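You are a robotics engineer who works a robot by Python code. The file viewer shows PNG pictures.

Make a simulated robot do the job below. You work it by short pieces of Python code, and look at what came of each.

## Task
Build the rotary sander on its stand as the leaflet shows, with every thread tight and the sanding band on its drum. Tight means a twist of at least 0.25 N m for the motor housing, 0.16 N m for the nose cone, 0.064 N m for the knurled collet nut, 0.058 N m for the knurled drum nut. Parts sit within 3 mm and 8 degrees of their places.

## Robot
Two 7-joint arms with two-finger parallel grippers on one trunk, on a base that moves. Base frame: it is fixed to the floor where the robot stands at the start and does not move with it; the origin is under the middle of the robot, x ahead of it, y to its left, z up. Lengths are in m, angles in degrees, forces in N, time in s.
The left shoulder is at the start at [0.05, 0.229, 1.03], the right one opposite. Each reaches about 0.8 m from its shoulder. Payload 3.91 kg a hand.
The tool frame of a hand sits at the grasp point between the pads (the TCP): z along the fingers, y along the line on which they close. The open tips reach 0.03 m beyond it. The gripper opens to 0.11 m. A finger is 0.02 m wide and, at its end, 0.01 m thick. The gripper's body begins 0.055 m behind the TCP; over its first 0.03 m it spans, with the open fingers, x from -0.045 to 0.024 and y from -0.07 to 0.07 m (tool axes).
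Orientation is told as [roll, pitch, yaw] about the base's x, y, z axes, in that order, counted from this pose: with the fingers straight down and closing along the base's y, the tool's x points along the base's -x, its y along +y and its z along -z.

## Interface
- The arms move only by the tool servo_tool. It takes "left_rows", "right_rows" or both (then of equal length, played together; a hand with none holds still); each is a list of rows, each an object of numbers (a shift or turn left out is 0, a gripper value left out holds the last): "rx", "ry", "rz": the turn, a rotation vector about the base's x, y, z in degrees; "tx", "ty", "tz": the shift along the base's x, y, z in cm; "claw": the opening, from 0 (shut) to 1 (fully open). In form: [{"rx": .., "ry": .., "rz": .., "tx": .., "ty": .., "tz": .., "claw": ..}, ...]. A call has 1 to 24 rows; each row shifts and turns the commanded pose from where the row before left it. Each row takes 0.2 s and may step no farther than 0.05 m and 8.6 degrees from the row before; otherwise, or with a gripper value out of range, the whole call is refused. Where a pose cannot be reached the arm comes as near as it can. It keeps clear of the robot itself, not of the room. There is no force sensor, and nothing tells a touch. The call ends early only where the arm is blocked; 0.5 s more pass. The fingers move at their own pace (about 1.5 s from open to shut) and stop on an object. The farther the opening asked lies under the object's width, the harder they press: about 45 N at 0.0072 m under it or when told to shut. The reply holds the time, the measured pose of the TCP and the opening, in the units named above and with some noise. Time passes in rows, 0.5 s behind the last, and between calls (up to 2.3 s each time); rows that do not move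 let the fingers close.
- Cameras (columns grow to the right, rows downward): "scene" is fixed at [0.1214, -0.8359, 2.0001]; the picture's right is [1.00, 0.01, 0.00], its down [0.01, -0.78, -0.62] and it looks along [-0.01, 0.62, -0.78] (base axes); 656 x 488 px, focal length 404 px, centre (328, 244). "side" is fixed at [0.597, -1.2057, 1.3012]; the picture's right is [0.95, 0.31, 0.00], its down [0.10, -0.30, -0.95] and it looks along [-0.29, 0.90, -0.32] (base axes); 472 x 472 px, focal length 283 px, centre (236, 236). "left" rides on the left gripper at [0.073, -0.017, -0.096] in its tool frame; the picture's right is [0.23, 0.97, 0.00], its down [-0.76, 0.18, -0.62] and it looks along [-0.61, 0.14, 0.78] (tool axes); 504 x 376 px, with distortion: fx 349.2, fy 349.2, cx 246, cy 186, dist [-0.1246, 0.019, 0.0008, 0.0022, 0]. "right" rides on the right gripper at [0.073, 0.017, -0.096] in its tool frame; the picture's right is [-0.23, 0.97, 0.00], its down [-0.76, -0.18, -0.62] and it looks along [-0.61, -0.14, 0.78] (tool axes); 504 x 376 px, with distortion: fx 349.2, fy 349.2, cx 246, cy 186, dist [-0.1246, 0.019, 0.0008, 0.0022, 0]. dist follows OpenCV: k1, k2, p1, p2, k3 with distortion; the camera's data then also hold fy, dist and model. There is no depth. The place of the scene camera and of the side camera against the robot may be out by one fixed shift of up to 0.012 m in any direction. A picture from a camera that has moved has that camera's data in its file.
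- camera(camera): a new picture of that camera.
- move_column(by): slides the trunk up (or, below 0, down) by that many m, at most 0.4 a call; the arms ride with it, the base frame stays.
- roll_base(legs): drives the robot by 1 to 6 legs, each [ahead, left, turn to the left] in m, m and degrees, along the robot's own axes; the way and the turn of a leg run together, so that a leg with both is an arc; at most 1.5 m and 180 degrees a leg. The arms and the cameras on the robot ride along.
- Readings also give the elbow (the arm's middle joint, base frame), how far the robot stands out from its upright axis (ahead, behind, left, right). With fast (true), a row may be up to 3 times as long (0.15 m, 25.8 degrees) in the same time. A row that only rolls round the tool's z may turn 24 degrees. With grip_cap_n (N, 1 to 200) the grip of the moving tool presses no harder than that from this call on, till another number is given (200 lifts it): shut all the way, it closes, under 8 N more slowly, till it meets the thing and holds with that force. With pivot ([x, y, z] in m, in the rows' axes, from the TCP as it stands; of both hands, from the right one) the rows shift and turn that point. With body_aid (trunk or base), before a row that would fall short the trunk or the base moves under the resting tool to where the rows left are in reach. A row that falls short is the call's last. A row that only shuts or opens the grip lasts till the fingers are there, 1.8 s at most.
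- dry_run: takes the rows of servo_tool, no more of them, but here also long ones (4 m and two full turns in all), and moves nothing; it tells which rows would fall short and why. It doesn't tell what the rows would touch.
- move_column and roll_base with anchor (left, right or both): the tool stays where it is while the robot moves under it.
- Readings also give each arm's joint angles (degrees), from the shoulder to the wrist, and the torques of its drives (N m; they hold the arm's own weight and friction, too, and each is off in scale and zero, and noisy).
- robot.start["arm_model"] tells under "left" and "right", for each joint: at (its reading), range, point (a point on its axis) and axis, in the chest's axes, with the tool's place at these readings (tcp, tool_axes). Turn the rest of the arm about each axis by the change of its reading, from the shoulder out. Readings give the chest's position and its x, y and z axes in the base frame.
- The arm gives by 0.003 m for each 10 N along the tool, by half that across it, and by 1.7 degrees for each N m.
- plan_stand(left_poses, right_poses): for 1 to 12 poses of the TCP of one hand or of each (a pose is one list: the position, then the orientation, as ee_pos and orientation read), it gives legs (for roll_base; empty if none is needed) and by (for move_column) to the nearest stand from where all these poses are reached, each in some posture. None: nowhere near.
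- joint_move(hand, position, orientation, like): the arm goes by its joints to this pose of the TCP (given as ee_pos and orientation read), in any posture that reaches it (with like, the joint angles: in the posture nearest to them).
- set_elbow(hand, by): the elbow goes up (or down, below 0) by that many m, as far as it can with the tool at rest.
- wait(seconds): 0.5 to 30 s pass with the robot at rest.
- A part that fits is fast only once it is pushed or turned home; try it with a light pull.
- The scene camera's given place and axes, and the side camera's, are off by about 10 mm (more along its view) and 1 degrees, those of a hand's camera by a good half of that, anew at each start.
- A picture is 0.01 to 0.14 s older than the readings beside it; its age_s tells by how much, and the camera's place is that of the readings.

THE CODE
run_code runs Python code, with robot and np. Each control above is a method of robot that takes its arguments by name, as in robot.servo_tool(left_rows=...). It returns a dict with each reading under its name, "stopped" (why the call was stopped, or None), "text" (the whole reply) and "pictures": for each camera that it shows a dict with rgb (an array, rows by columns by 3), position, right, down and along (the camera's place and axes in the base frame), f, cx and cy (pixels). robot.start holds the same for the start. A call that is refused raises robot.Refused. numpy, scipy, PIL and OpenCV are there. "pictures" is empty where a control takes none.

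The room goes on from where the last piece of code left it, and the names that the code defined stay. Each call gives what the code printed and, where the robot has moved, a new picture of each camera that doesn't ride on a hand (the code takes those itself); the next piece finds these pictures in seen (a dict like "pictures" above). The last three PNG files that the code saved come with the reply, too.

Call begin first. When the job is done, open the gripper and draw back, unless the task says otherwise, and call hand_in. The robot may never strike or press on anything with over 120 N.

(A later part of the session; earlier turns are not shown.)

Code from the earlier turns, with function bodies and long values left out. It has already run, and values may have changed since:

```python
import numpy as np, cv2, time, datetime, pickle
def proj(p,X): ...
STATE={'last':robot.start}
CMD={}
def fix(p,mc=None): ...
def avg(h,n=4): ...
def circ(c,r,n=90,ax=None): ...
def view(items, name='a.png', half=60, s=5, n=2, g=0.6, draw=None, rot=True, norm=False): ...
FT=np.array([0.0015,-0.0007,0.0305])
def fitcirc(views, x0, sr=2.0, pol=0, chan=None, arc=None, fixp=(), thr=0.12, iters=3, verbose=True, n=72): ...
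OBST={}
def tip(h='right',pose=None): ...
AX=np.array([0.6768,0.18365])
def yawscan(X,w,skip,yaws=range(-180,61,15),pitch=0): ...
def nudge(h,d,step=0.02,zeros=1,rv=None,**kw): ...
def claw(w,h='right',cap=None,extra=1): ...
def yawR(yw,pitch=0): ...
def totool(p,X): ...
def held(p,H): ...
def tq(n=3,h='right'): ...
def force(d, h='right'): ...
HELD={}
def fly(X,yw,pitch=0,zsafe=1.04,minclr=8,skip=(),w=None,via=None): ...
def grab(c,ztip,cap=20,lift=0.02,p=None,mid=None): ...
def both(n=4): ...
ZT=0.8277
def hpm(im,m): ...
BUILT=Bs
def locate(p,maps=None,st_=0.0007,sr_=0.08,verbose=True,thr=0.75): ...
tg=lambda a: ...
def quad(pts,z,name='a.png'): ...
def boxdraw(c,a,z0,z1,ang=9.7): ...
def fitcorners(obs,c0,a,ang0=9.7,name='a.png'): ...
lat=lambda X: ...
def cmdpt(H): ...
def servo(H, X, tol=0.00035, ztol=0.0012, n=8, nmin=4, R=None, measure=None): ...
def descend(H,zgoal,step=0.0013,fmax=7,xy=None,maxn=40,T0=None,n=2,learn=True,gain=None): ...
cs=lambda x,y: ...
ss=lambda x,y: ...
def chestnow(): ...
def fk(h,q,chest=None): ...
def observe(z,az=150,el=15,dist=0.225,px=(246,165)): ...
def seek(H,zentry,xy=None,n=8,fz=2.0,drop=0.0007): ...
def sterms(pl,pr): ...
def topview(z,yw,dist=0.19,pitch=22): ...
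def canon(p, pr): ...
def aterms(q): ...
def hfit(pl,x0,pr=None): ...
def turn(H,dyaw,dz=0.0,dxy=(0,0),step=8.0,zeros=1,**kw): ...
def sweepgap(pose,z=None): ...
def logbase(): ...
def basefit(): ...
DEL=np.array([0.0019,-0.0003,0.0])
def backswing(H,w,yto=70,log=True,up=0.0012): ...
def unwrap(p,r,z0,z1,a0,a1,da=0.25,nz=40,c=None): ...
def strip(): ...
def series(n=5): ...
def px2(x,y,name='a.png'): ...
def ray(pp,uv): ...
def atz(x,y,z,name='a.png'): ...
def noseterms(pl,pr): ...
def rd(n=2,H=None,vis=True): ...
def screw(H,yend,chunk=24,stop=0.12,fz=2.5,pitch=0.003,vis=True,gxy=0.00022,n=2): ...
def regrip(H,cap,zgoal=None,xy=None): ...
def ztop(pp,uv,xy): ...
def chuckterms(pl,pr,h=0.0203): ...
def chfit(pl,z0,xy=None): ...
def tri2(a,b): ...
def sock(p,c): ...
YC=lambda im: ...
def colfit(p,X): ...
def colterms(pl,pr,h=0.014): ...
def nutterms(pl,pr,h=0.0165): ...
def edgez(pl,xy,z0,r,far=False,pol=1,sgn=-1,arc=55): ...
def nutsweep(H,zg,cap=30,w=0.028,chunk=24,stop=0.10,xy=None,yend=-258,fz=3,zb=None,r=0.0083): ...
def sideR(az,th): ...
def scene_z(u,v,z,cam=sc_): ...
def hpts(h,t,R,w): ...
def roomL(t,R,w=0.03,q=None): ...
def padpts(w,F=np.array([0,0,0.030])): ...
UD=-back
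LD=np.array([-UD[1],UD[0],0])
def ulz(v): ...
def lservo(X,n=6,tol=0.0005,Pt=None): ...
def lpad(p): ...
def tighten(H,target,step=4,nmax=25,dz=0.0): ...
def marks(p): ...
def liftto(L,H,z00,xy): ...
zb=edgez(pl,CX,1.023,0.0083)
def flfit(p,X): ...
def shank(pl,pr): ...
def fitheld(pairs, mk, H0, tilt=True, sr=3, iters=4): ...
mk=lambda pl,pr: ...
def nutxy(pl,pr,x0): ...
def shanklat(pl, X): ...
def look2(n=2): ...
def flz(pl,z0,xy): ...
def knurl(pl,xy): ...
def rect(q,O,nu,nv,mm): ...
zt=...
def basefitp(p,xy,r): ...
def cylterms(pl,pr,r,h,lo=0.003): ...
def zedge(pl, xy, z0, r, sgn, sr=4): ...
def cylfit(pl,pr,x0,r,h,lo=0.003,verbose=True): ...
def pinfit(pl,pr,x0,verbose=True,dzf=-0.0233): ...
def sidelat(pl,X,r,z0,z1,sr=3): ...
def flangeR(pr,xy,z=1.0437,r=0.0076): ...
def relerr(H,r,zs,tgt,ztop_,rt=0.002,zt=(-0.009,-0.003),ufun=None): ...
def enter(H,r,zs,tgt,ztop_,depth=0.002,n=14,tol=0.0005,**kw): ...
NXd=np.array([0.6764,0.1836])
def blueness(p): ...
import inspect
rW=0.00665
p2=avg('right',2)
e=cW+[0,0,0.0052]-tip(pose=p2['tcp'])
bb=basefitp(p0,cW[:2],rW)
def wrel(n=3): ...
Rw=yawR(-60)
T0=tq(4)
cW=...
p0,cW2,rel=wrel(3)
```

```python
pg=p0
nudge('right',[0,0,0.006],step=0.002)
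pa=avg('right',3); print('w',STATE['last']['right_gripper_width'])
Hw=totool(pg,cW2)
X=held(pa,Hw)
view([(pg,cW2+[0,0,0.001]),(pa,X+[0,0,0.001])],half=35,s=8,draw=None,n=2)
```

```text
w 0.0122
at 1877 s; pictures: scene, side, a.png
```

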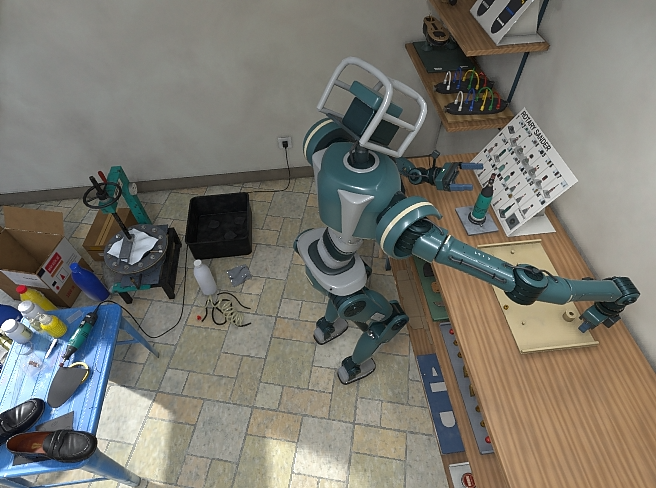

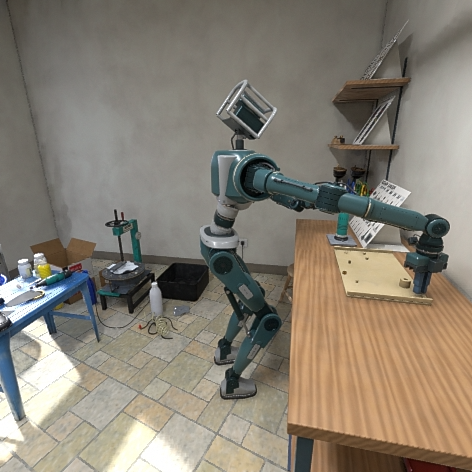

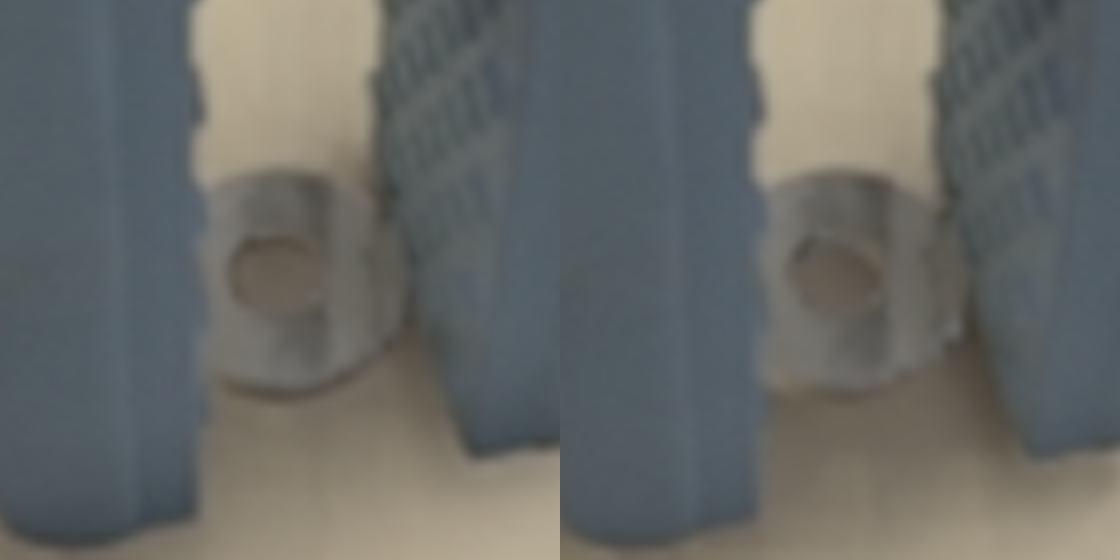

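```python
del OBST['washer']
nudge('right',[0,0,0.04],step=0.01)
print(Hw, Hw-FT)
HELD['right']=[(Hw,rW,0,0.001)]
Rr=yawR(-210); off=Rr@(Hw-FT)
fly(np.array([NXd[0]-off[0]+0.001,NXd[1]-off[1],1.0775]),-210,zsafe=1.12,minclr=3)
pl,pr=both()
X=held(pr,Hw); print(X, STATE['last']['right_gripper_width'])
view([(pl,X+[0,0,-0.008]),(pr,X+[0,0,-0.004])],half=45,s=6,rot=False,draw=[circ(X,rW,30),circ(np.r_[NXd,1.0565],0.0075,30)])
```

```text
[-0.0008 -0.0006  0.0306] [-0.0023  0.0001  0.0001]
right t 1887.6 pos [0.6778 0.1833 1.1086] ori [-0.1, 0.2, 149.9] w 0.0122 err mm [0. 0. 0.] deg [-0.  -0.2 -0.1] q [108.4, 24.8, -91.9, 79.1, -74.8, 98.9, 115.3]
 loc [0, 39] corr mm [-1.27 -1.56 -0.2 ] deg [-0.04  0.   -0.11] med px 0.1
 loc [43, 6] corr mm [-1.83  0.16 -0.07] deg [0.02 0.13 0.01] med px 0.24
[0.6749 0.1847 1.0781] 0.0122
at 1888 s; pictures: scene, side, a.png
```

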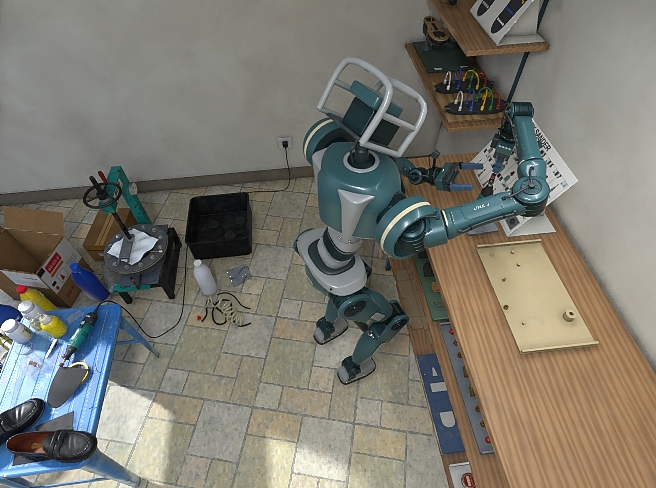

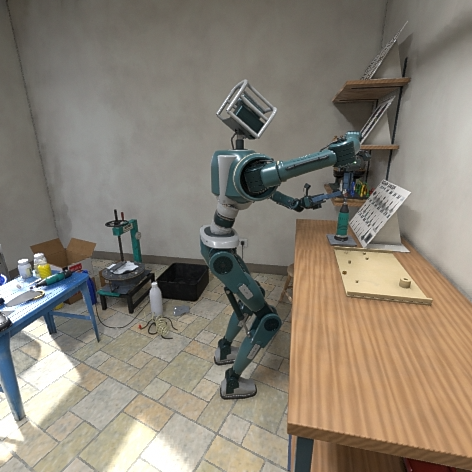

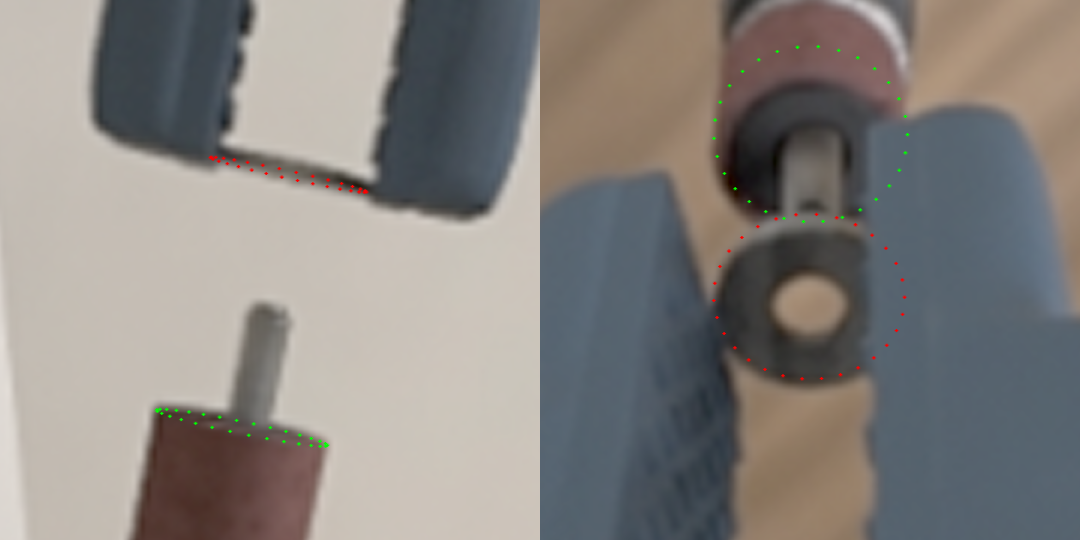

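```python
# washer mid-plane height from the left picture
def prof(p,P):
    from scipy.ndimage import map_coordinates
    uv=proj(fix(p),P); g=p['rgb'].astype(float).mean(2)
    return map_coordinates(g,[uv[:,1],uv[:,0]],order=3)
zs=np.arange(-0.003,0.004,0.0001)
for l in (-0.004,0,0.004):
    P=X+LD*l+np.c_[np.zeros((len(zs),2)),zs]; v=prof(pl,P); bg=(v[:5].mean()+v[-5:].mean())/2; wgt=np.clip(bg-v,0,None); wgt[wgt<wgt.max()*0.3]=0
    print(l,(wgt@zs/wgt.sum()*1000).round(2), (v<(bg+v.min())/2).sum()*0.1)
zs2=np.arange(1.062,1.072,0.0001)
P=np.c_[np.tile(NXd,(len(zs2),1)),zs2]; P+=sidelat(pl,np.r_[NXd,1.067],0.002,-0.008,-0.003); v=prof(pl,P); print(np.c_[zs2,v][::4].round(4))
```

```text
-0.004 0.43 1.6
0 0.42 1.7000000000000002
0.004 0.46 1.4000000000000001
[[  1.062   60.6338]
 [  1.0624  60.2301]
 [  1.0628  60.6101]
 [  1.0632  60.6705]
 [  1.0636  59.2204]
 [  1.064   57.4341]
 [  1.0644  56.2458]
 [  1.0648  54.8871]
 [  1.0652  53.1429]
 [  1.0656  53.3373]
 [  1.066   49.7742]
 [  1.0664  46.938 ]
 [  1.0668  63.3625]
 [  1.0672 103.0728]
 [  1.0676 146.9944]
 [  1.068  162.6347]
 [  1.0684 158.2097]
 [  1.0688 157.7055]
 [  1.0692 157.5397]
 [  1.0696 157.254 ]
 [  1.07   157.3776]
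 [  1.0704 157.2961]
 [  1.0708 156.8162]
 [  1.0712 156.6205]
 [  1.0716 156.1653]
 [  1.072  156.0928]]
at 1888 s; pictures: none, as the robot has not moved
```

```python
Xm=X+[0,0,0.00043]
h=fitcirc([pr],[*Xm,0.0022],sr=2.5,fixp=(2,),pol=-1); print(h)
Hwm=totool(pr,h[:3]); print('Hwm',Hwm, Hwm-Hw)
xt=yawR(-210)@np.array([1,0,0]); print(xt,UD)
nudge('right',-xt*0.005,step=0.004)
pl,pr=both()
pt=np.r_[NXd,1.0672]
lat=sidelat(pl,pt,0.002,-0.008,-0.003); print('left lat',lat, ulz(lat)*1000)
fb=fitcirc([pr],[*NXd,1.0438,0.0075],sr=3,arc=(0,65),fixp=(2,3),pol=1); print('band base',fb)
view([(pr,pt+[0,0,-0.008])],half=35,s=12,rot=False,draw=[circ(pt,0.002,24),circ(fb[:3],0.0075,40),circ(held(pr,Hwm),0.0022,24)])
```

```text
circle [0.6747 0.1849 1.0785 0.0024] n 72 med px 0.12
[0.6747 0.1849 1.0785 0.0024]
Hwm [-0.0012 -0.0006  0.0302] [-0.0003 -0.     -0.0004]
[ 0.866 -0.5    0.   ] [ 0.866 -0.5   -0.   ]
 loc [0, 40] corr mm [-1.25 -1.61 -0.14] deg [-0.03 -0.   -0.12] med px 0.09
 loc [34, 69] corr mm [-0.54 -0.13  0.47] deg [ 0.05  0.06 -0.02] med px 0.23
left lat [-0.0002 -0.0004  0.    ] [ 0.0091 -0.4492  0.    ]
circle [0.6755 0.1848 1.0438 0.0075] n 21 med px 0.1
band base [0.6755 0.1848 1.0438 0.0075]
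at 1888 s; pictures: scene, side, a.png
```

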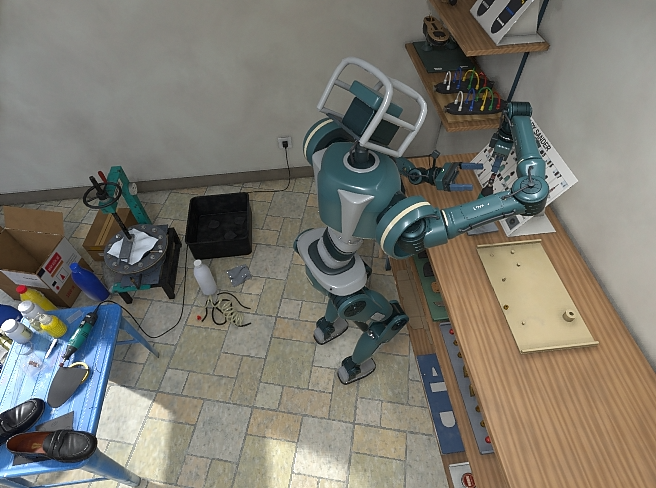

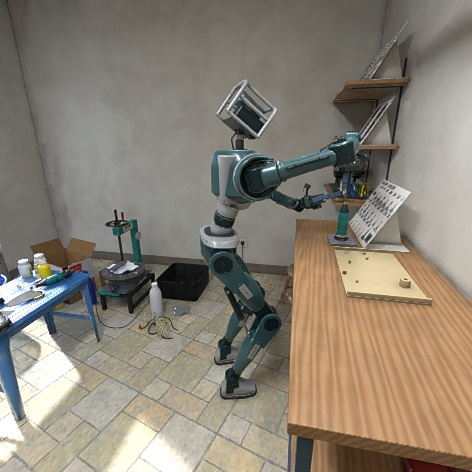

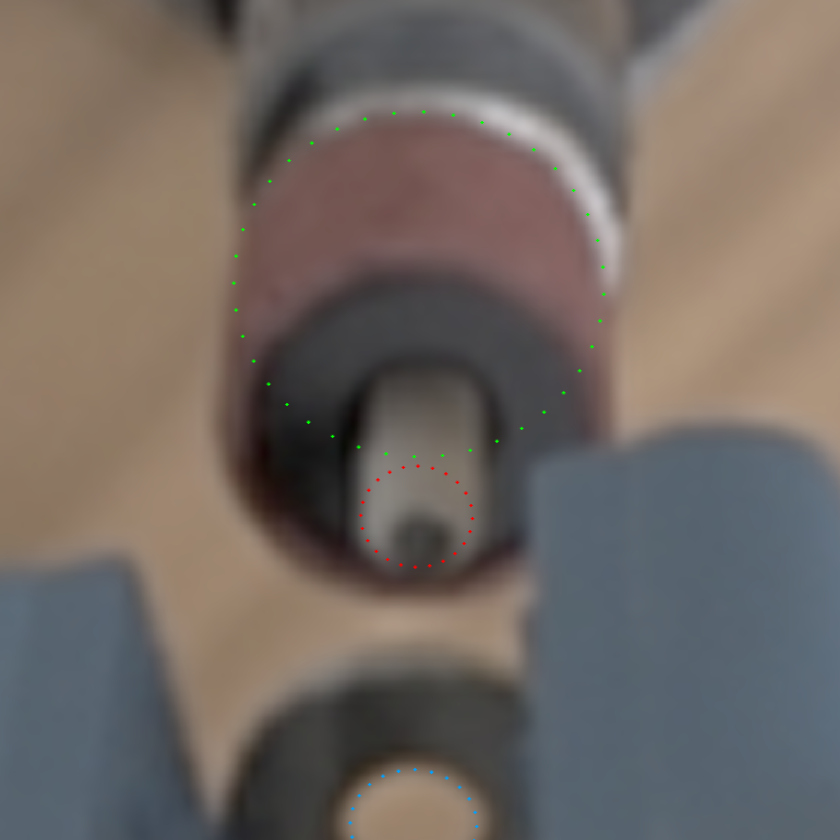

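```python
tp=fitcirc([pr],[0.6757,0.1840,1.0672,0.001],sr=1.5,fixp=(2,),pol=1,thr=0.05); print(tp)
dpin=tp[:2]-fb[:2]; print('dpin',ulz(np.r_[dpin,0])*1000)
BB=[fb[:2].copy()]
def washz(pl,Xm):
    zs=np.arange(-0.0016,0.0022,0.0001); out=[]
    for l in (-0.0045,0.0045):
        P=Xm+LD*l+np.c_[np.zeros((len(zs),2)),zs]; v=prof(pl,P); bg=max(v[:3].mean(),v[-3:].mean()); wgt=np.clip(bg-v,0,None); wgt[wgt<wgt.max()*0.3]=0
        out.append(wgt@zs/wgt.sum())
    return Xm[2]+np.mean(out)
def werr(n=2):
    pl,pr=look2(n); Xm=held(pr,Hwm)
    fb=fitcirc([pr],[*BB[0],1.0438,0.0075],sr=3,arc=(0,55),fixp=(2,3),pol=1,verbose=False)
    g=fb[:2]+dpin; z=washz(pl,Xm)
    return np.r_[g-Xm[:2],1.0672-(z-0.0005)],pl,pr,g,Xm,z
for i in range(6):
    e,pl,pr,g,Xm,z=werr(); print('e ulz',(ulz(e)*1000).round(2),'g',((g-AX)*1000).round(2),'z',Xm[2].round(5),round(z,5))
    if np.linalg.norm(e[:2])<0.0005 and e[2]>-0.0032: break
    nudge('right',[e[0],e[1],np.clip(e[2]+0.0024,-0.006,0.001)],step=0.004)
T0=tq(4); STATE['T0']=T0
view([(pl,Xm+[0,0,-0.003]),(pr,Xm+[0,0,-0.003])],half=32,s=8,rot=False,draw=[circ(np.r_[g,1.0672],0.001,12)])
```

```text
circle [0.6756 0.1841 1.0672 0.001 ] n 63 med px 0.12
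[0.6756 0.1841 1.0672 0.001 ]
dpin [ 0.3981 -0.5724  0.    ]
e ulz [ 5.64 -1.57 -9.62] g [-1.25  0.4 ] z 1.07721 1.07732
e ulz [ 0.75 -0.25 -5.12] g [-1.2   0.37] z 1.07273 1.07282
e ulz [-0.8   0.06 -1.88] g [-1.4   0.36] z 1.06963 1.06958
e ulz [ 1.11 -0.48 -2.24] g [-1.41  0.32] z 1.06998 1.06994
e ulz [-0.44  0.48 -2.2 ] g [-1.53  0.3 ] z 1.0699 1.0699
e ulz [-0.68  0.74 -2.28] g [-1.61  0.3 ] z 1.07002 1.06998
at 1894 s; pictures: scene, side, a.png
```

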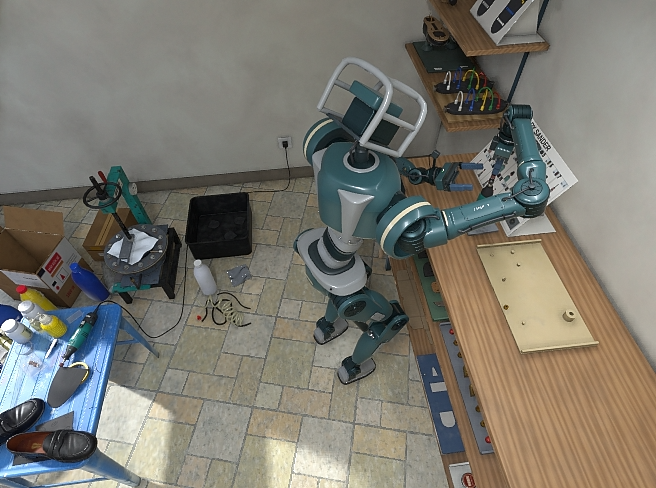

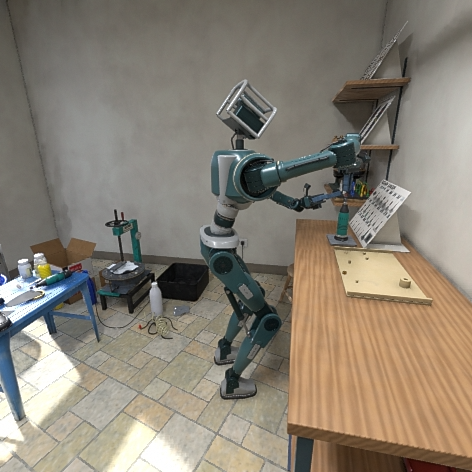

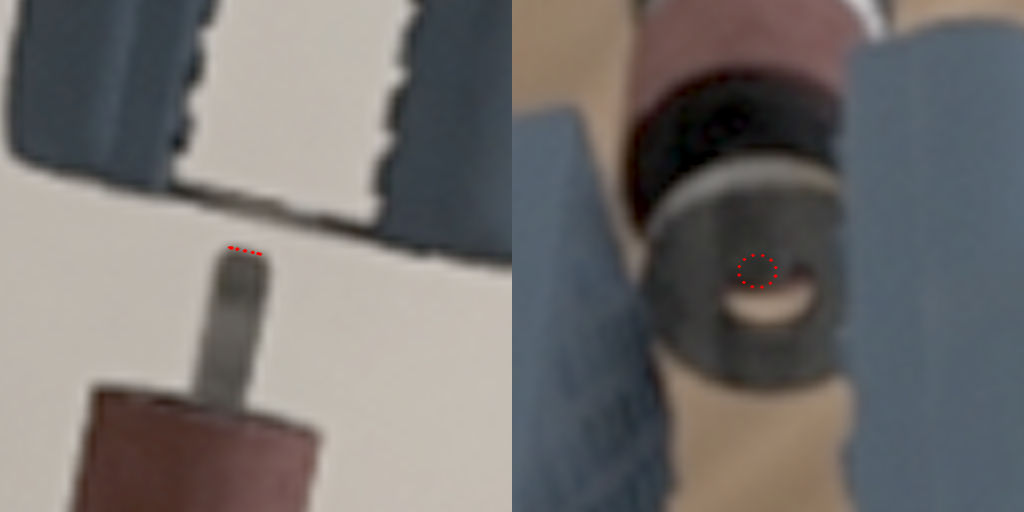

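```python
for i in range(12):
    F=force(tq(2)-T0); e,pl,pr,g,Xm,z=werr(); print('e ulz',(ulz(e)*1000).round(2),'g',((g-AX)*1000).round(2),'z',Xm[2].round(5),round(z,5),'F',F.round(1),'w',STATE['last']['right_gripper_width'])
    if e[2]>0.002: print('in'); break
    if F[2]<-1.5: nudge('right',[e[0]*0.5,e[1]*0.5,0.0018]); continue
    lat=np.linalg.norm(e[:2])
    if lat<0.0006 or e[2]>0.0003: nudge('right',[e[0]*0.6,e[1]*0.6,min(e[2],0)*0.7-0.0012])
    else: nudge('right',[e[0]*0.7,e[1]*0.7,np.clip(e[2]+0.0012,-0.002,0.001)])
view([(pl,Xm+[0,0,-0.003]),(pr,Xm+[0,0,-0.003])],half=32,s=8,rot=False)
```

```text
e ulz [ 1.09 -0.1  -2.35] g [-1.42  0.24] z 1.0698 1.07005 F [ 0.1 -0.   0.1] w 0.0122
e ulz [ 0.04 -0.55 -1.25] g [-1.43  0.19] z 1.06899 1.06895 F [ 0.1 -0.  -0.2] w 0.0122
e ulz [ 0.14 -0.47  0.85] g [-1.37  0.13] z 1.06685 1.06685 F [ 0.2 -0.1 -0.6] w 0.0122
e ulz [ 0.18 -0.32  1.88] g [-1.07  0.23] z 1.0659 1.06582 F [ 0.3  0.1 -0.2] w 0.0122
e ulz [0.07 0.51 2.91] g [-1.59  0.08] z 1.06494 1.06479 F [ 0.1  0.1 -0.3] w 0.0122
in
at 1898 s; pictures: scene, side, a.png
```

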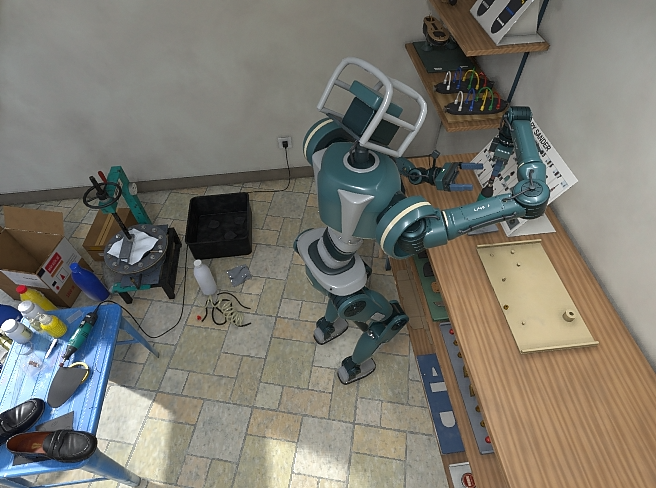

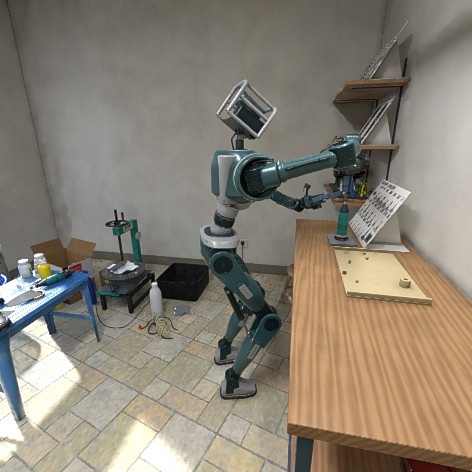

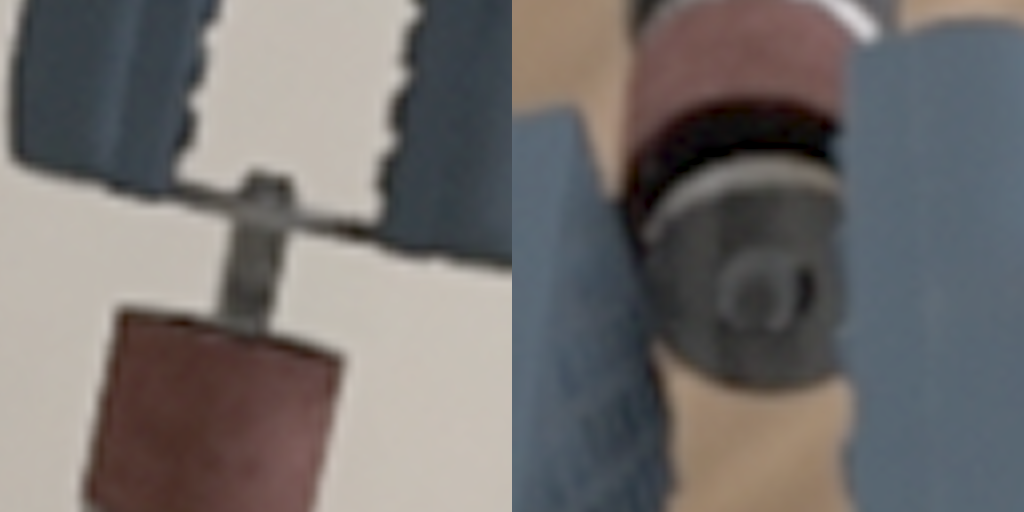

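```python
for i in range(9):
    e,pl,pr,g,Xm,z=werr(); F=force(tq(2)-T0)
    print('e ulz',(ulz(e)*1000).round(2),'g',((g-AX)*1000).round(2),'z',Xm[2].round(5),'F',F.round(1),'w',STATE['last']['right_gripper_width'])
    if F[2]<-1.2 or Xm[2]<1.0574: break
    d=np.array([0.6757,0.1839])-Xm[:2]
    nudge('right',[d[0]*0.5,d[1]*0.5,max(-0.002,min(-0.001,1.0572-Xm[2]))])
view([(pl,Xm+[0,0,-0.003]),(pr,Xm+[0,0,-0.003])],half=32,s=8,rot=False)
```

```text
e ulz [0.07 0.48 2.91] g [-1.61  0.02] z 1.06493 F [-0.  -0.1  0.2] w 0.0122
e ulz [-0.06  0.36  5.23] g [-1.07  0.2 ] z 1.06248 F [ 0.1 -0.  -0.3] w 0.0122
e ulz [-0.09  0.12  5.97] g [-1.18  0.19] z 1.06174 F [ 0.1 -0.  -0.7] w 0.0122
e ulz [0.01 0.2  8.84] g [-1.69  0.17] z 1.05903 F [ 0.2  0.1 -0.4] w 0.0122
e ulz [ 0.62  0.03 10.17] g [-1.05  0.64] z 1.05799 F [ 0.3  0.1 -2.3] w 0.0122
at 1903 s; pictures: scene, side, a.png
```

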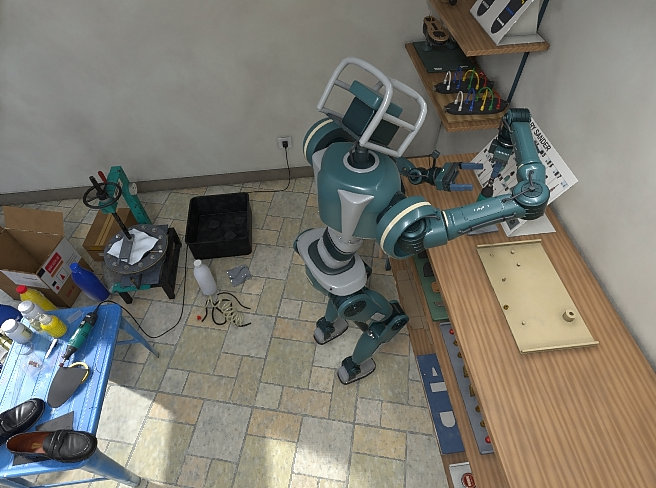

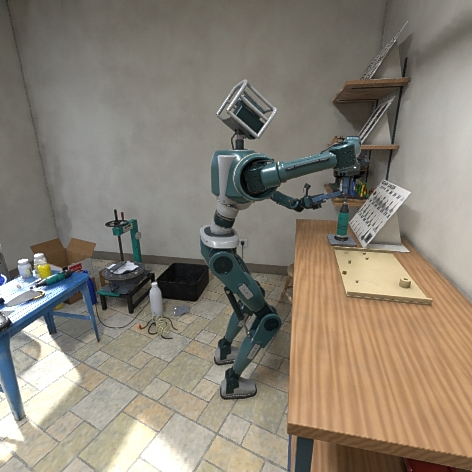

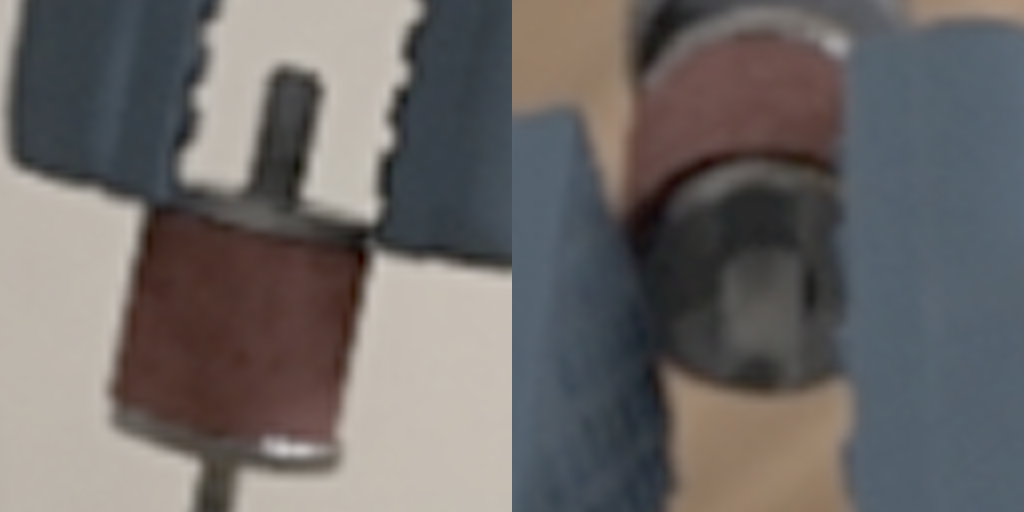

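```python
nudge('right',[0,0,0.0011]); print(force(tq(2)-T0))
claw(0.03); HELD['right']=[]
nudge('right',[0,0,0.05],step=0.012)
pl,pr=both()
view([(pl,np.array([0.6764,0.1836,1.055])),(pr,np.array([0.6764,0.1836,1.055]))],half=35,s=8,rot=False,name='a.png')
cN=np.array([0.6826,-0.2017,ZT])
yawscan(cN+[0,0,0.002],0.03,('dnut',),yaws=range(-210,31,30))
```

```text
[ 0.2704  0.0585 -0.3971]
 loc [0, 40] corr mm [-1.31 -1.52 -0.11] deg [-0.04  0.   -0.12] med px 0.1
 loc [34, 83] corr mm [-0.68 -0.26  0.5 ] deg [0.05 0.06 0.01] med px 0.21
-210 [(48.2, 'fing', 'peg1'), (71.9, 'fing', 'mandrel'), (77.1, 'body', 'mandrel')] ik 0.0 [  91.   93. -111.  115.  -99.   71.   83.]
-180 [(37.6, 'fing', 'peg1'), (72.2, 'fing', 'mandrel'), (78.1, 'body', 'mandrel')] ik 0.0 [  91.   93. -111.  115.  -99.   71.   53.]
-150 [(38.1, 'fing', 'peg1'), (75.6, 'fing', 'mandrel'), (78.3, 'body', 'peg1')] ik 0.0 [  91.   93. -111.  115.  -99.   71.   23.]
-120 [(37.1, 'fing', 'peg1'), (78.2, 'body', 'peg1'), (88.9, 'fing', 'mandrel')] ik 0.0 [  91.   93. -111.  114.  -99.   71.   -7.]
-90 [(47.1, 'fing', 'peg1'), (83.0, 'body', 'peg1'), (91.0, 'fing', 'mandrel')] ik 0.0 [  91.   93. -111.  114.  -99.   71.  -37.]
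-60 [(57.7, 'fing', 'peg1'), (77.1, 'fing', 'mandrel'), (84.4, 'body', 'mandrel')] ik 0.0 [  91.   93. -111.  114.  -99.   71.  -67.]
-30 [(48.2, 'fing', 'peg1'), (71.9, 'fing', 'mandrel'), (76.6, 'body', 'mandrel')] ik 0.0 [  91.   93. -111.  114.  -99.   71.  -97.]
0 [(37.6, 'fing', 'peg1'), (72.2, 'fing', 'mandrel'), (77.4, 'body', 'mandrel')] ik 0.0 [  91.   93. -111.  114.  -99.   71. -127.]
30 [(38.1, 'fing', 'peg1'), (75.6, 'fing', 'mandrel'), (78.3, 'body', 'peg1')] ik 0.0 [  90.   93. -111.  114.  -99.   71. -157.]
at 1907 s; pictures: scene, side, a.png
```

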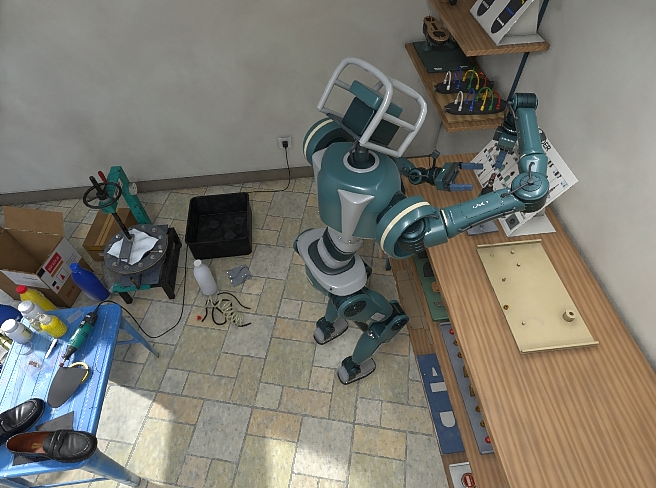

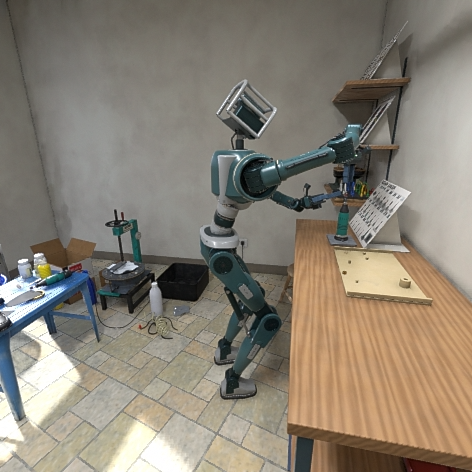

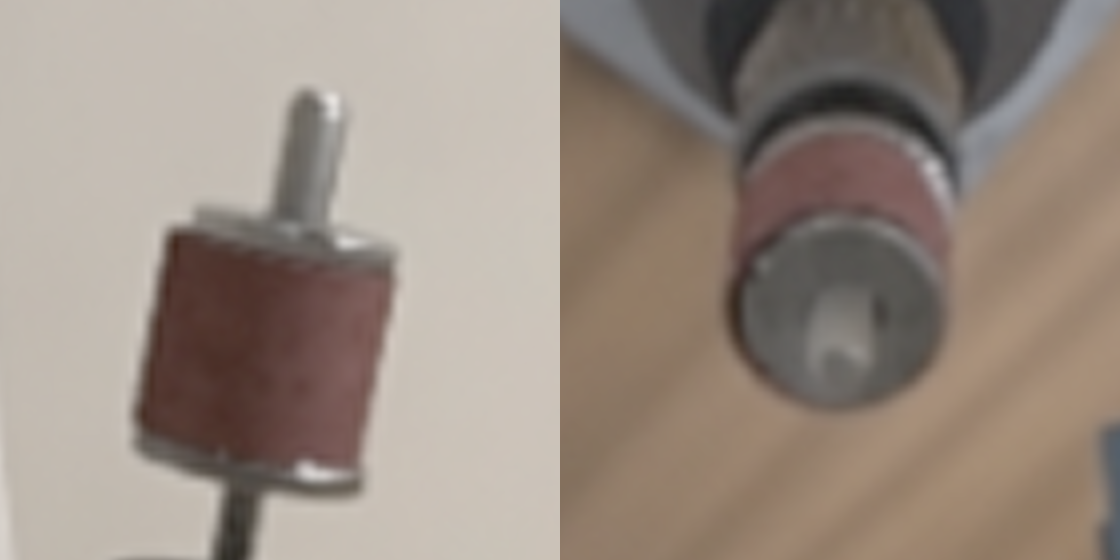

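```python
BUILT.append((0.007,1.056,1.0585))
OBST['drum']=(AX[0],AX[1],0.0078,1.0585)
yw=-210; R=yawR(yw)
fly(cN+np.array([0,0,0.022])+R@np.array([0.075,0,0]),yw,zsafe=1.12,w=0.03,minclr=3)
p1=avg('right',4)
fly(cN+np.array([0,0,0.02]),yw,zsafe=0.885,w=0.03,minclr=3)
p2=avg('right',4)
view([(p1,cN+[0,0,0.004]),(p2,cN+[0,0,0.004])],half=32,s=9)
```

```text
right t 1913.3 pos [ 0.7468 -0.2397  0.8822] ori [0.2, -0.2, 150.0] w 0.0298 err mm [0. 0. 0.] deg [-0.1  0.3  0. ] q [86.4, 89.8, -101.8, 99.1, -92.4, 75.0, 69.8]
right t 1916.5 pos [ 0.6814 -0.2014  0.8774] ori [0.2, 0.1, 150.0] w 0.0298 err mm [0. 0. 0.] deg [-0.2  0.  -0. ] q [83.6, 93.9, -101.1, 116.0, -97.6, 74.2, 83.3]
at 1917 s; pictures: scene, side, a.png
```

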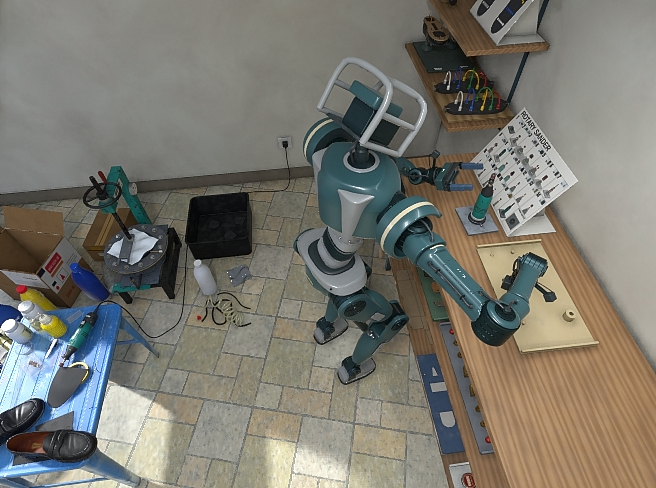

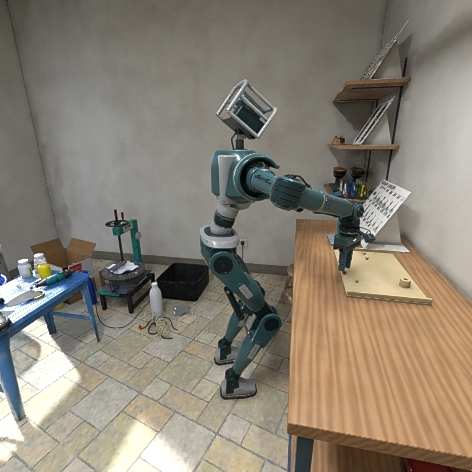

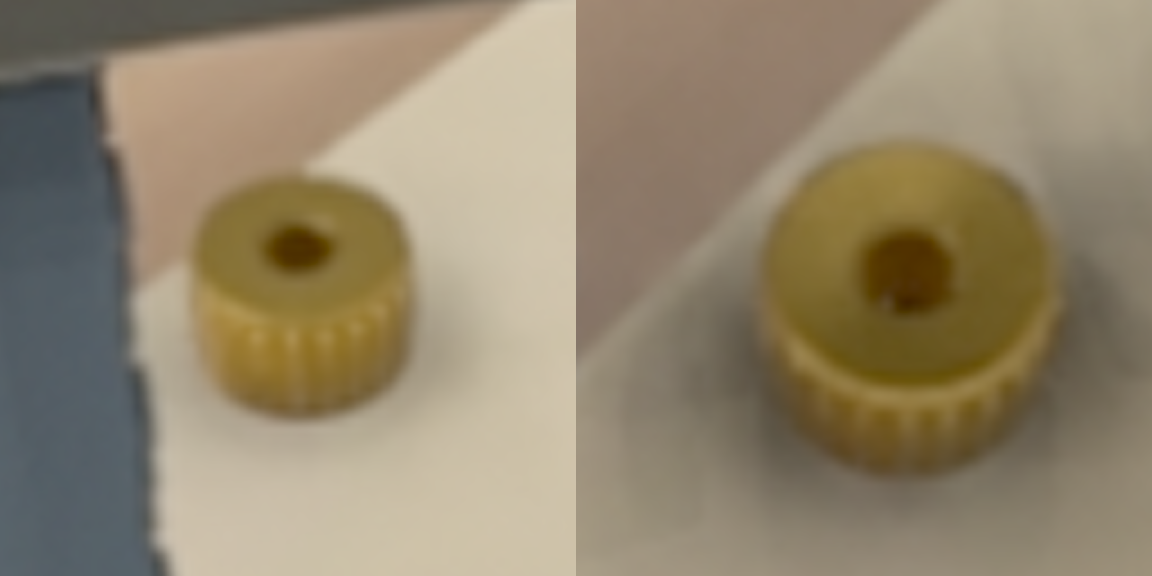

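```python
res=[]
for pp in (p1,p2):
    bb=fitcirc([pp],[*cN[:2],ZT,0.007],sr=5,arc=(0,75),fixp=(2,3),pol=1); res.append(bb)
    hh=fitcirc([pp],[*bb[:2],ZT+0.008,0.0022],sr=2.5,fixp=(2,),pol=1); res.append(hh)
hh=fitcirc([p1,p2],[*res[3][:3],0.0022],sr=2.5,pol=1); print('hole 3d',hh)
c=np.r_[res[2][:2],ZT]
view([(p1,c+[0,0,0.004]),(p2,c+[0,0,0.004])],half=24,s=11,draw=[circ(c,0.007,40),circ(c+[0,0,0.008],0.007,40),circ(c+[0,0,0.008],0.0022,24)])
```

```text
circle [ 0.6841 -0.2017  0.8277  0.007 ] n 30 med px 0.02
circle [ 0.6836 -0.2014  0.8357  0.002 ] n 72 med px 0.01
circle [ 0.6826 -0.2026  0.8277  0.007 ] n 12 med px 0.31
circle [ 0.6833 -0.2023  0.8357  0.0018] n 18 med px 0.19
circle [ 0.6838 -0.2016  0.836   0.002 ] n 93 med px 0.1
hole 3d [ 0.6838 -0.2016  0.836   0.002 ]
at 1917 s; pictures: a.png
```

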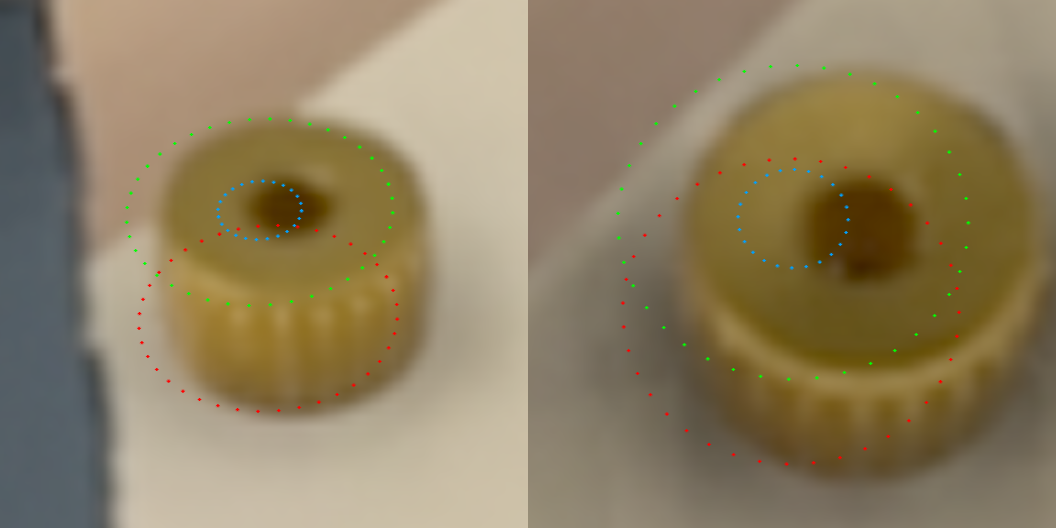

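```python
def nuthole(p,x0,z=ZT+0.008):
    best=None
    from scipy.ndimage import gaussian_filter
    uv=proj(fix(p),np.array([[x0[0],x0[1],z]]))[0]; im=gaussian_filter(p['rgb'].astype(float),(2,2,0))
    u0,v0=int(round(uv[0])),int(round(uv[1])); W=12
    sub=im[v0-W:v0+W+1,u0-W:u0+W+1]; s=sub[...,1]+sub[...,2]*2
    j,i=np.unravel_index(s.argmin(),s.shape); c=fix(p)['position']
    # invert by local Jacobian
    x=np.array([x0[0],x0[1],z])
    for it in range(3):
        U=proj(fix(p),np.array([x,x+[0.001,0,0],x+[0,0.001,0]])); J=(U[1:]-U[0]).T/0.001
        x[:2]+=np.linalg.solve(J,np.array([u0-W+i,v0-W+j])-U[0])
    return fitcirc([p],[*x,0.0021],sr=2.5,fixp=(2,),pol=1,verbose=False)
h2=nuthole(p2,cN); h1=nuthole(p1,cN); print(h1,h2)
cN=np.r_[h2[:2],ZT]
claw(0.026)
p2=avg('right',2); h2=nuthole(p2,cN); cN=np.r_[h2[:2],ZT]
p0=grab(cN,ZT+0.0029,p=p2)
h0=nuthole(p0,cN); c=np.r_[h0[:2],ZT]; print(h0, totool(p0,c)-FT, DEL, FT)
view([(p0,c+[0,0,0.004])],half=55,s=6,draw=[circ(c,0.007,40),circ(c+[0,0,0.008],0.007,40),circ(c+[0,0,0.008],0.0021,24)])
```

```text
[ 0.6836 -0.2014  0.8357  0.002 ] [ 0.6849 -0.2011  0.8357  0.0023]
tip [ 0.6854 -0.1995  0.8321]
[ 0.685  -0.2011  0.8357  0.0022] [0.0004 0.0016 0.0045] [ 0.0019 -0.0003  0.    ] [ 0.0015 -0.0007  0.0305]
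at 1919 s; pictures: scene, side, a.png
```

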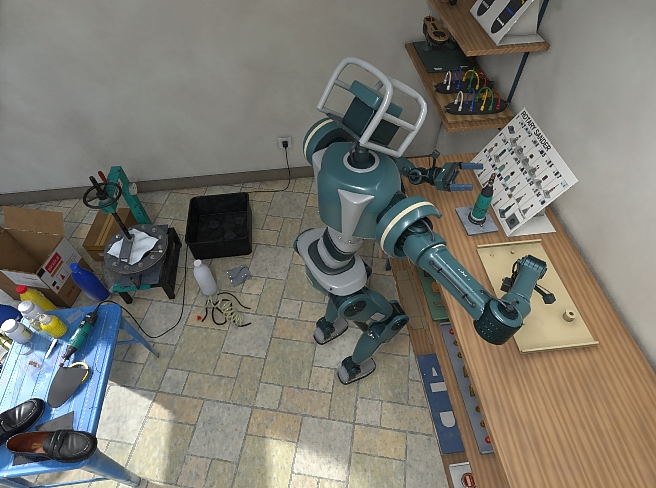

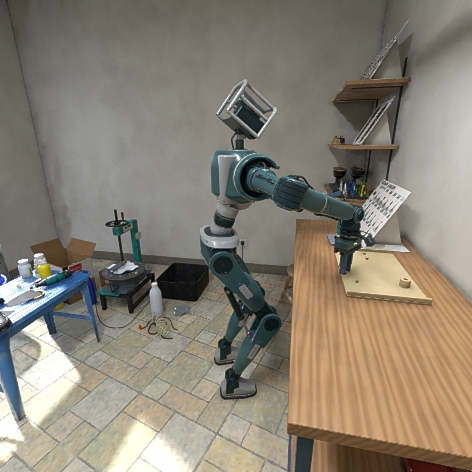

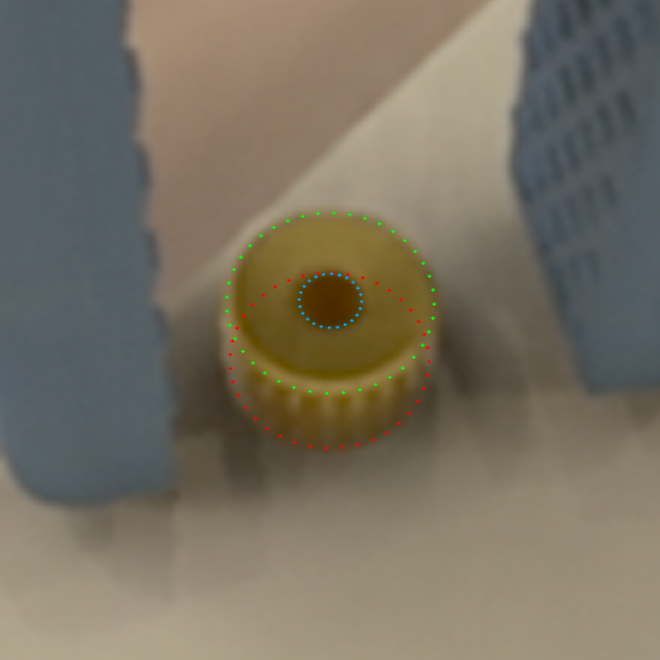

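```python
Rn=yawR(-210)
for i in range(4):
    rel=totool(p0,c)-FT; d=rel-np.array([0.0004,0.0002,0.0030]); print((rel*1000).round(2))
    if np.abs(d).max()<0.0007: break
    nudge('right',Rn@d*0.9,step=0.003)
    p0=avg('right',2); h0=nuthole(p0,c); c=np.r_[h0[:2],ZT]
claw(0.0,cap=20,extra=3); print('w',STATE['last']['right_gripper_width'])
p3=avg('right',2); h3=nuthole(p3,c); Hn=totool(p3,np.r_[h3[:2],ZT]); print('Hn',Hn,Hn-FT)
nudge('right',[0,0,0.03],step=0.01)
p4=avg('right',3); X=held(p4,Hn)
view([(p4,X+[0,0,0.004])],half=45,s=7,draw=[circ(X,0.0072,40),circ(X+[0,0,0.008],0.0072,40),circ(X+[0,0,0.008],0.0021,24)])
```

```text
[0.38 1.6  4.45]
[-0.02  0.04  3.95]
[ 0.72 -0.31  1.84]
[0.45 0.74 2.84]
w 0.0135
Hn [ 0.0013 -0.0002  0.0334] [-0.0002  0.0005  0.0029]
at 1924 s; pictures: scene, side, a.png
```

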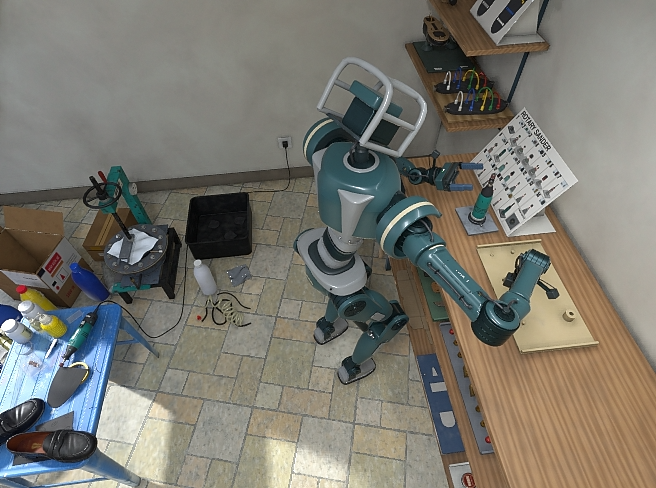

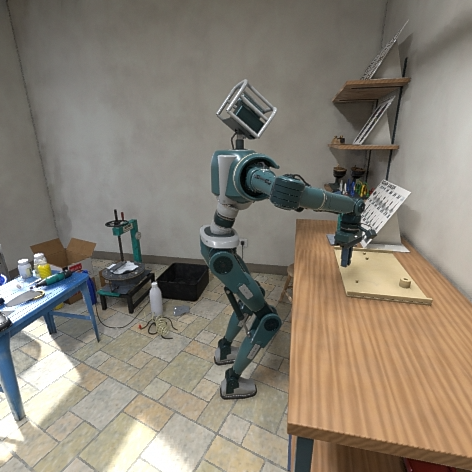

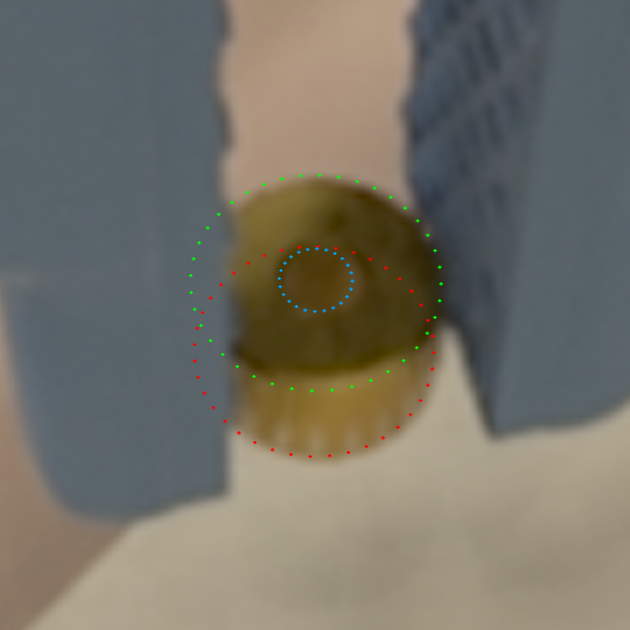

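```python
del OBST['dnut']
rN=0.0072; hN=0.008
HELD['right']=[(Hn,rN,0,hN)]
Rr=yawR(-210); off=Rr@(Hn-FT)
fly(np.array([0.6757-off[0]+0.001,0.1840-off[1],1.0795]),-210,zsafe=1.12,minclr=3)
pl,pr=both()
X=held(pr,Hn); print(X, STATE['last']['right_gripper_width'])
zb=zedge(pl,X[:2],X[2],rN-0.0006,-1); zt=zedge(pl,X[:2],X[2]+hN,rN-0.0006,1); print(zb,zt)
print(sidelat(pl,X,rN,0.0006,0.0016))
fb=fitcirc([pr],[*BB[0],1.0438,0.0075],sr=3,arc=(0,55),fixp=(2,3),pol=1); print(fb[:2]+dpin)
view([(pl,X+[0,0,-0.005]),(pr,X+[0,0,-0.004])],half=45,s=6,rot=False,draw=[circ(X,rN,30),circ(X+[0,0,hN],0.0021,20),circ(np.r_[fb[:2]+dpin,1.0672],0.001,12)])
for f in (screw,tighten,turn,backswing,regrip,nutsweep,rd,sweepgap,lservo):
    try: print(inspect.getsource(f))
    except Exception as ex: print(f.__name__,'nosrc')
```

```text
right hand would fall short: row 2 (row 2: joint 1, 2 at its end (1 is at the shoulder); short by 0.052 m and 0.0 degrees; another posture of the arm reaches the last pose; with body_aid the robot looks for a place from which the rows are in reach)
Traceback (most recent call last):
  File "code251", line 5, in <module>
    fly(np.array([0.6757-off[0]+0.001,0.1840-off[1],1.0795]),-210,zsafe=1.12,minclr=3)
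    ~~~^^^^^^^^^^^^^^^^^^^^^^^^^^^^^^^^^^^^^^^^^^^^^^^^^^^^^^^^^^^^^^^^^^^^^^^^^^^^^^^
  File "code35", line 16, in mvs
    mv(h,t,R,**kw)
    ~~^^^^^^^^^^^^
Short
at 1928 s; pictures: scene, side
```

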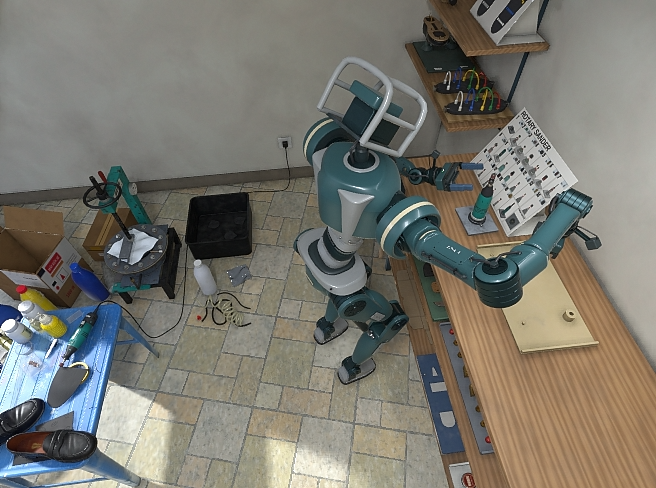

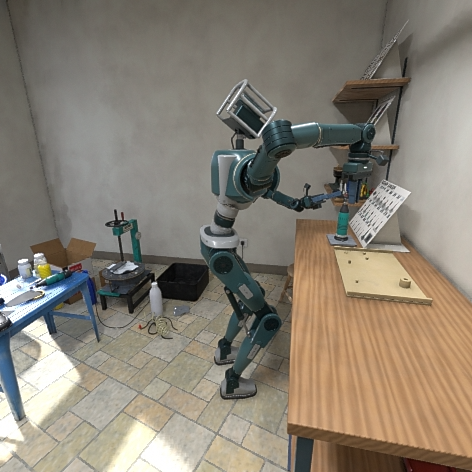

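```python
r=robot.wait(seconds=0.5); STATE['last']=r
print(r['text'])
print([ (j.get('range')) for j in robot.start['arm_model']['right']['joints']] if 'joints' in robot.start['arm_model']['right'] else robot.start['arm_model']['right'].keys())
print(CMD['right'])
```

```text
t: 1928.0
left_ee_pos: [0.5985, 0.1974, 1.0367]
left_orientation: [179.8, 67.2, -30.4]
left_gripper_width: 0.1101
left_joint angles: [54.3, 32.3, -85.1, 107.9, -94.9, -31.1, -30.5]
left_joint torques: [10.38, 1.04, 6.04, 4.33, -0.27, -0.79, 0.05]
left_elbow: [0.2294, 0.4853, 0.9987]
right_ee_pos: [0.6814, -0.1993, 1.1206]
right_orientation: [0.2, 0.0, 150.4]
right_gripper_width: 0.0135
right_joint angles: [16.8, 116.9, -6.8, 110.6, -62.0, 91.4, 74.9]
right_joint torques: [3.82, 8.12, 8.67, -3.15, -0.25, -0.05, 0.08]
right_elbow: [0.4613, -0.4003, 1.2939]
trunk travel left (down, up): [-0.376, 0.127]
robot x, y, heading: [0.1822, 0.0258, 30.0]
stands out: [0.522, 0.295, 0.437, 0.574]
chest position: [0.1787, 0.0237, 1.1569]
chest axes: [[0.8655, 0.5009, 0.0], [-0.5009, 0.8655, 0.0], [0.0, 0.0, 1.0]]
dict_keys(['at', 'range', 'point', 'axis', 'slides', 'tcp', 'tool_axes'])
[array([ 0.6831, -0.2023,  1.12  ]), array([[ 0.866, -0.5  ,  0.   ],
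       [-0.5  , -0.866,  0.   ],
       [ 0.   ,  0.   , -1.   ]])]
at 1928 s; pictures: scene, side
```

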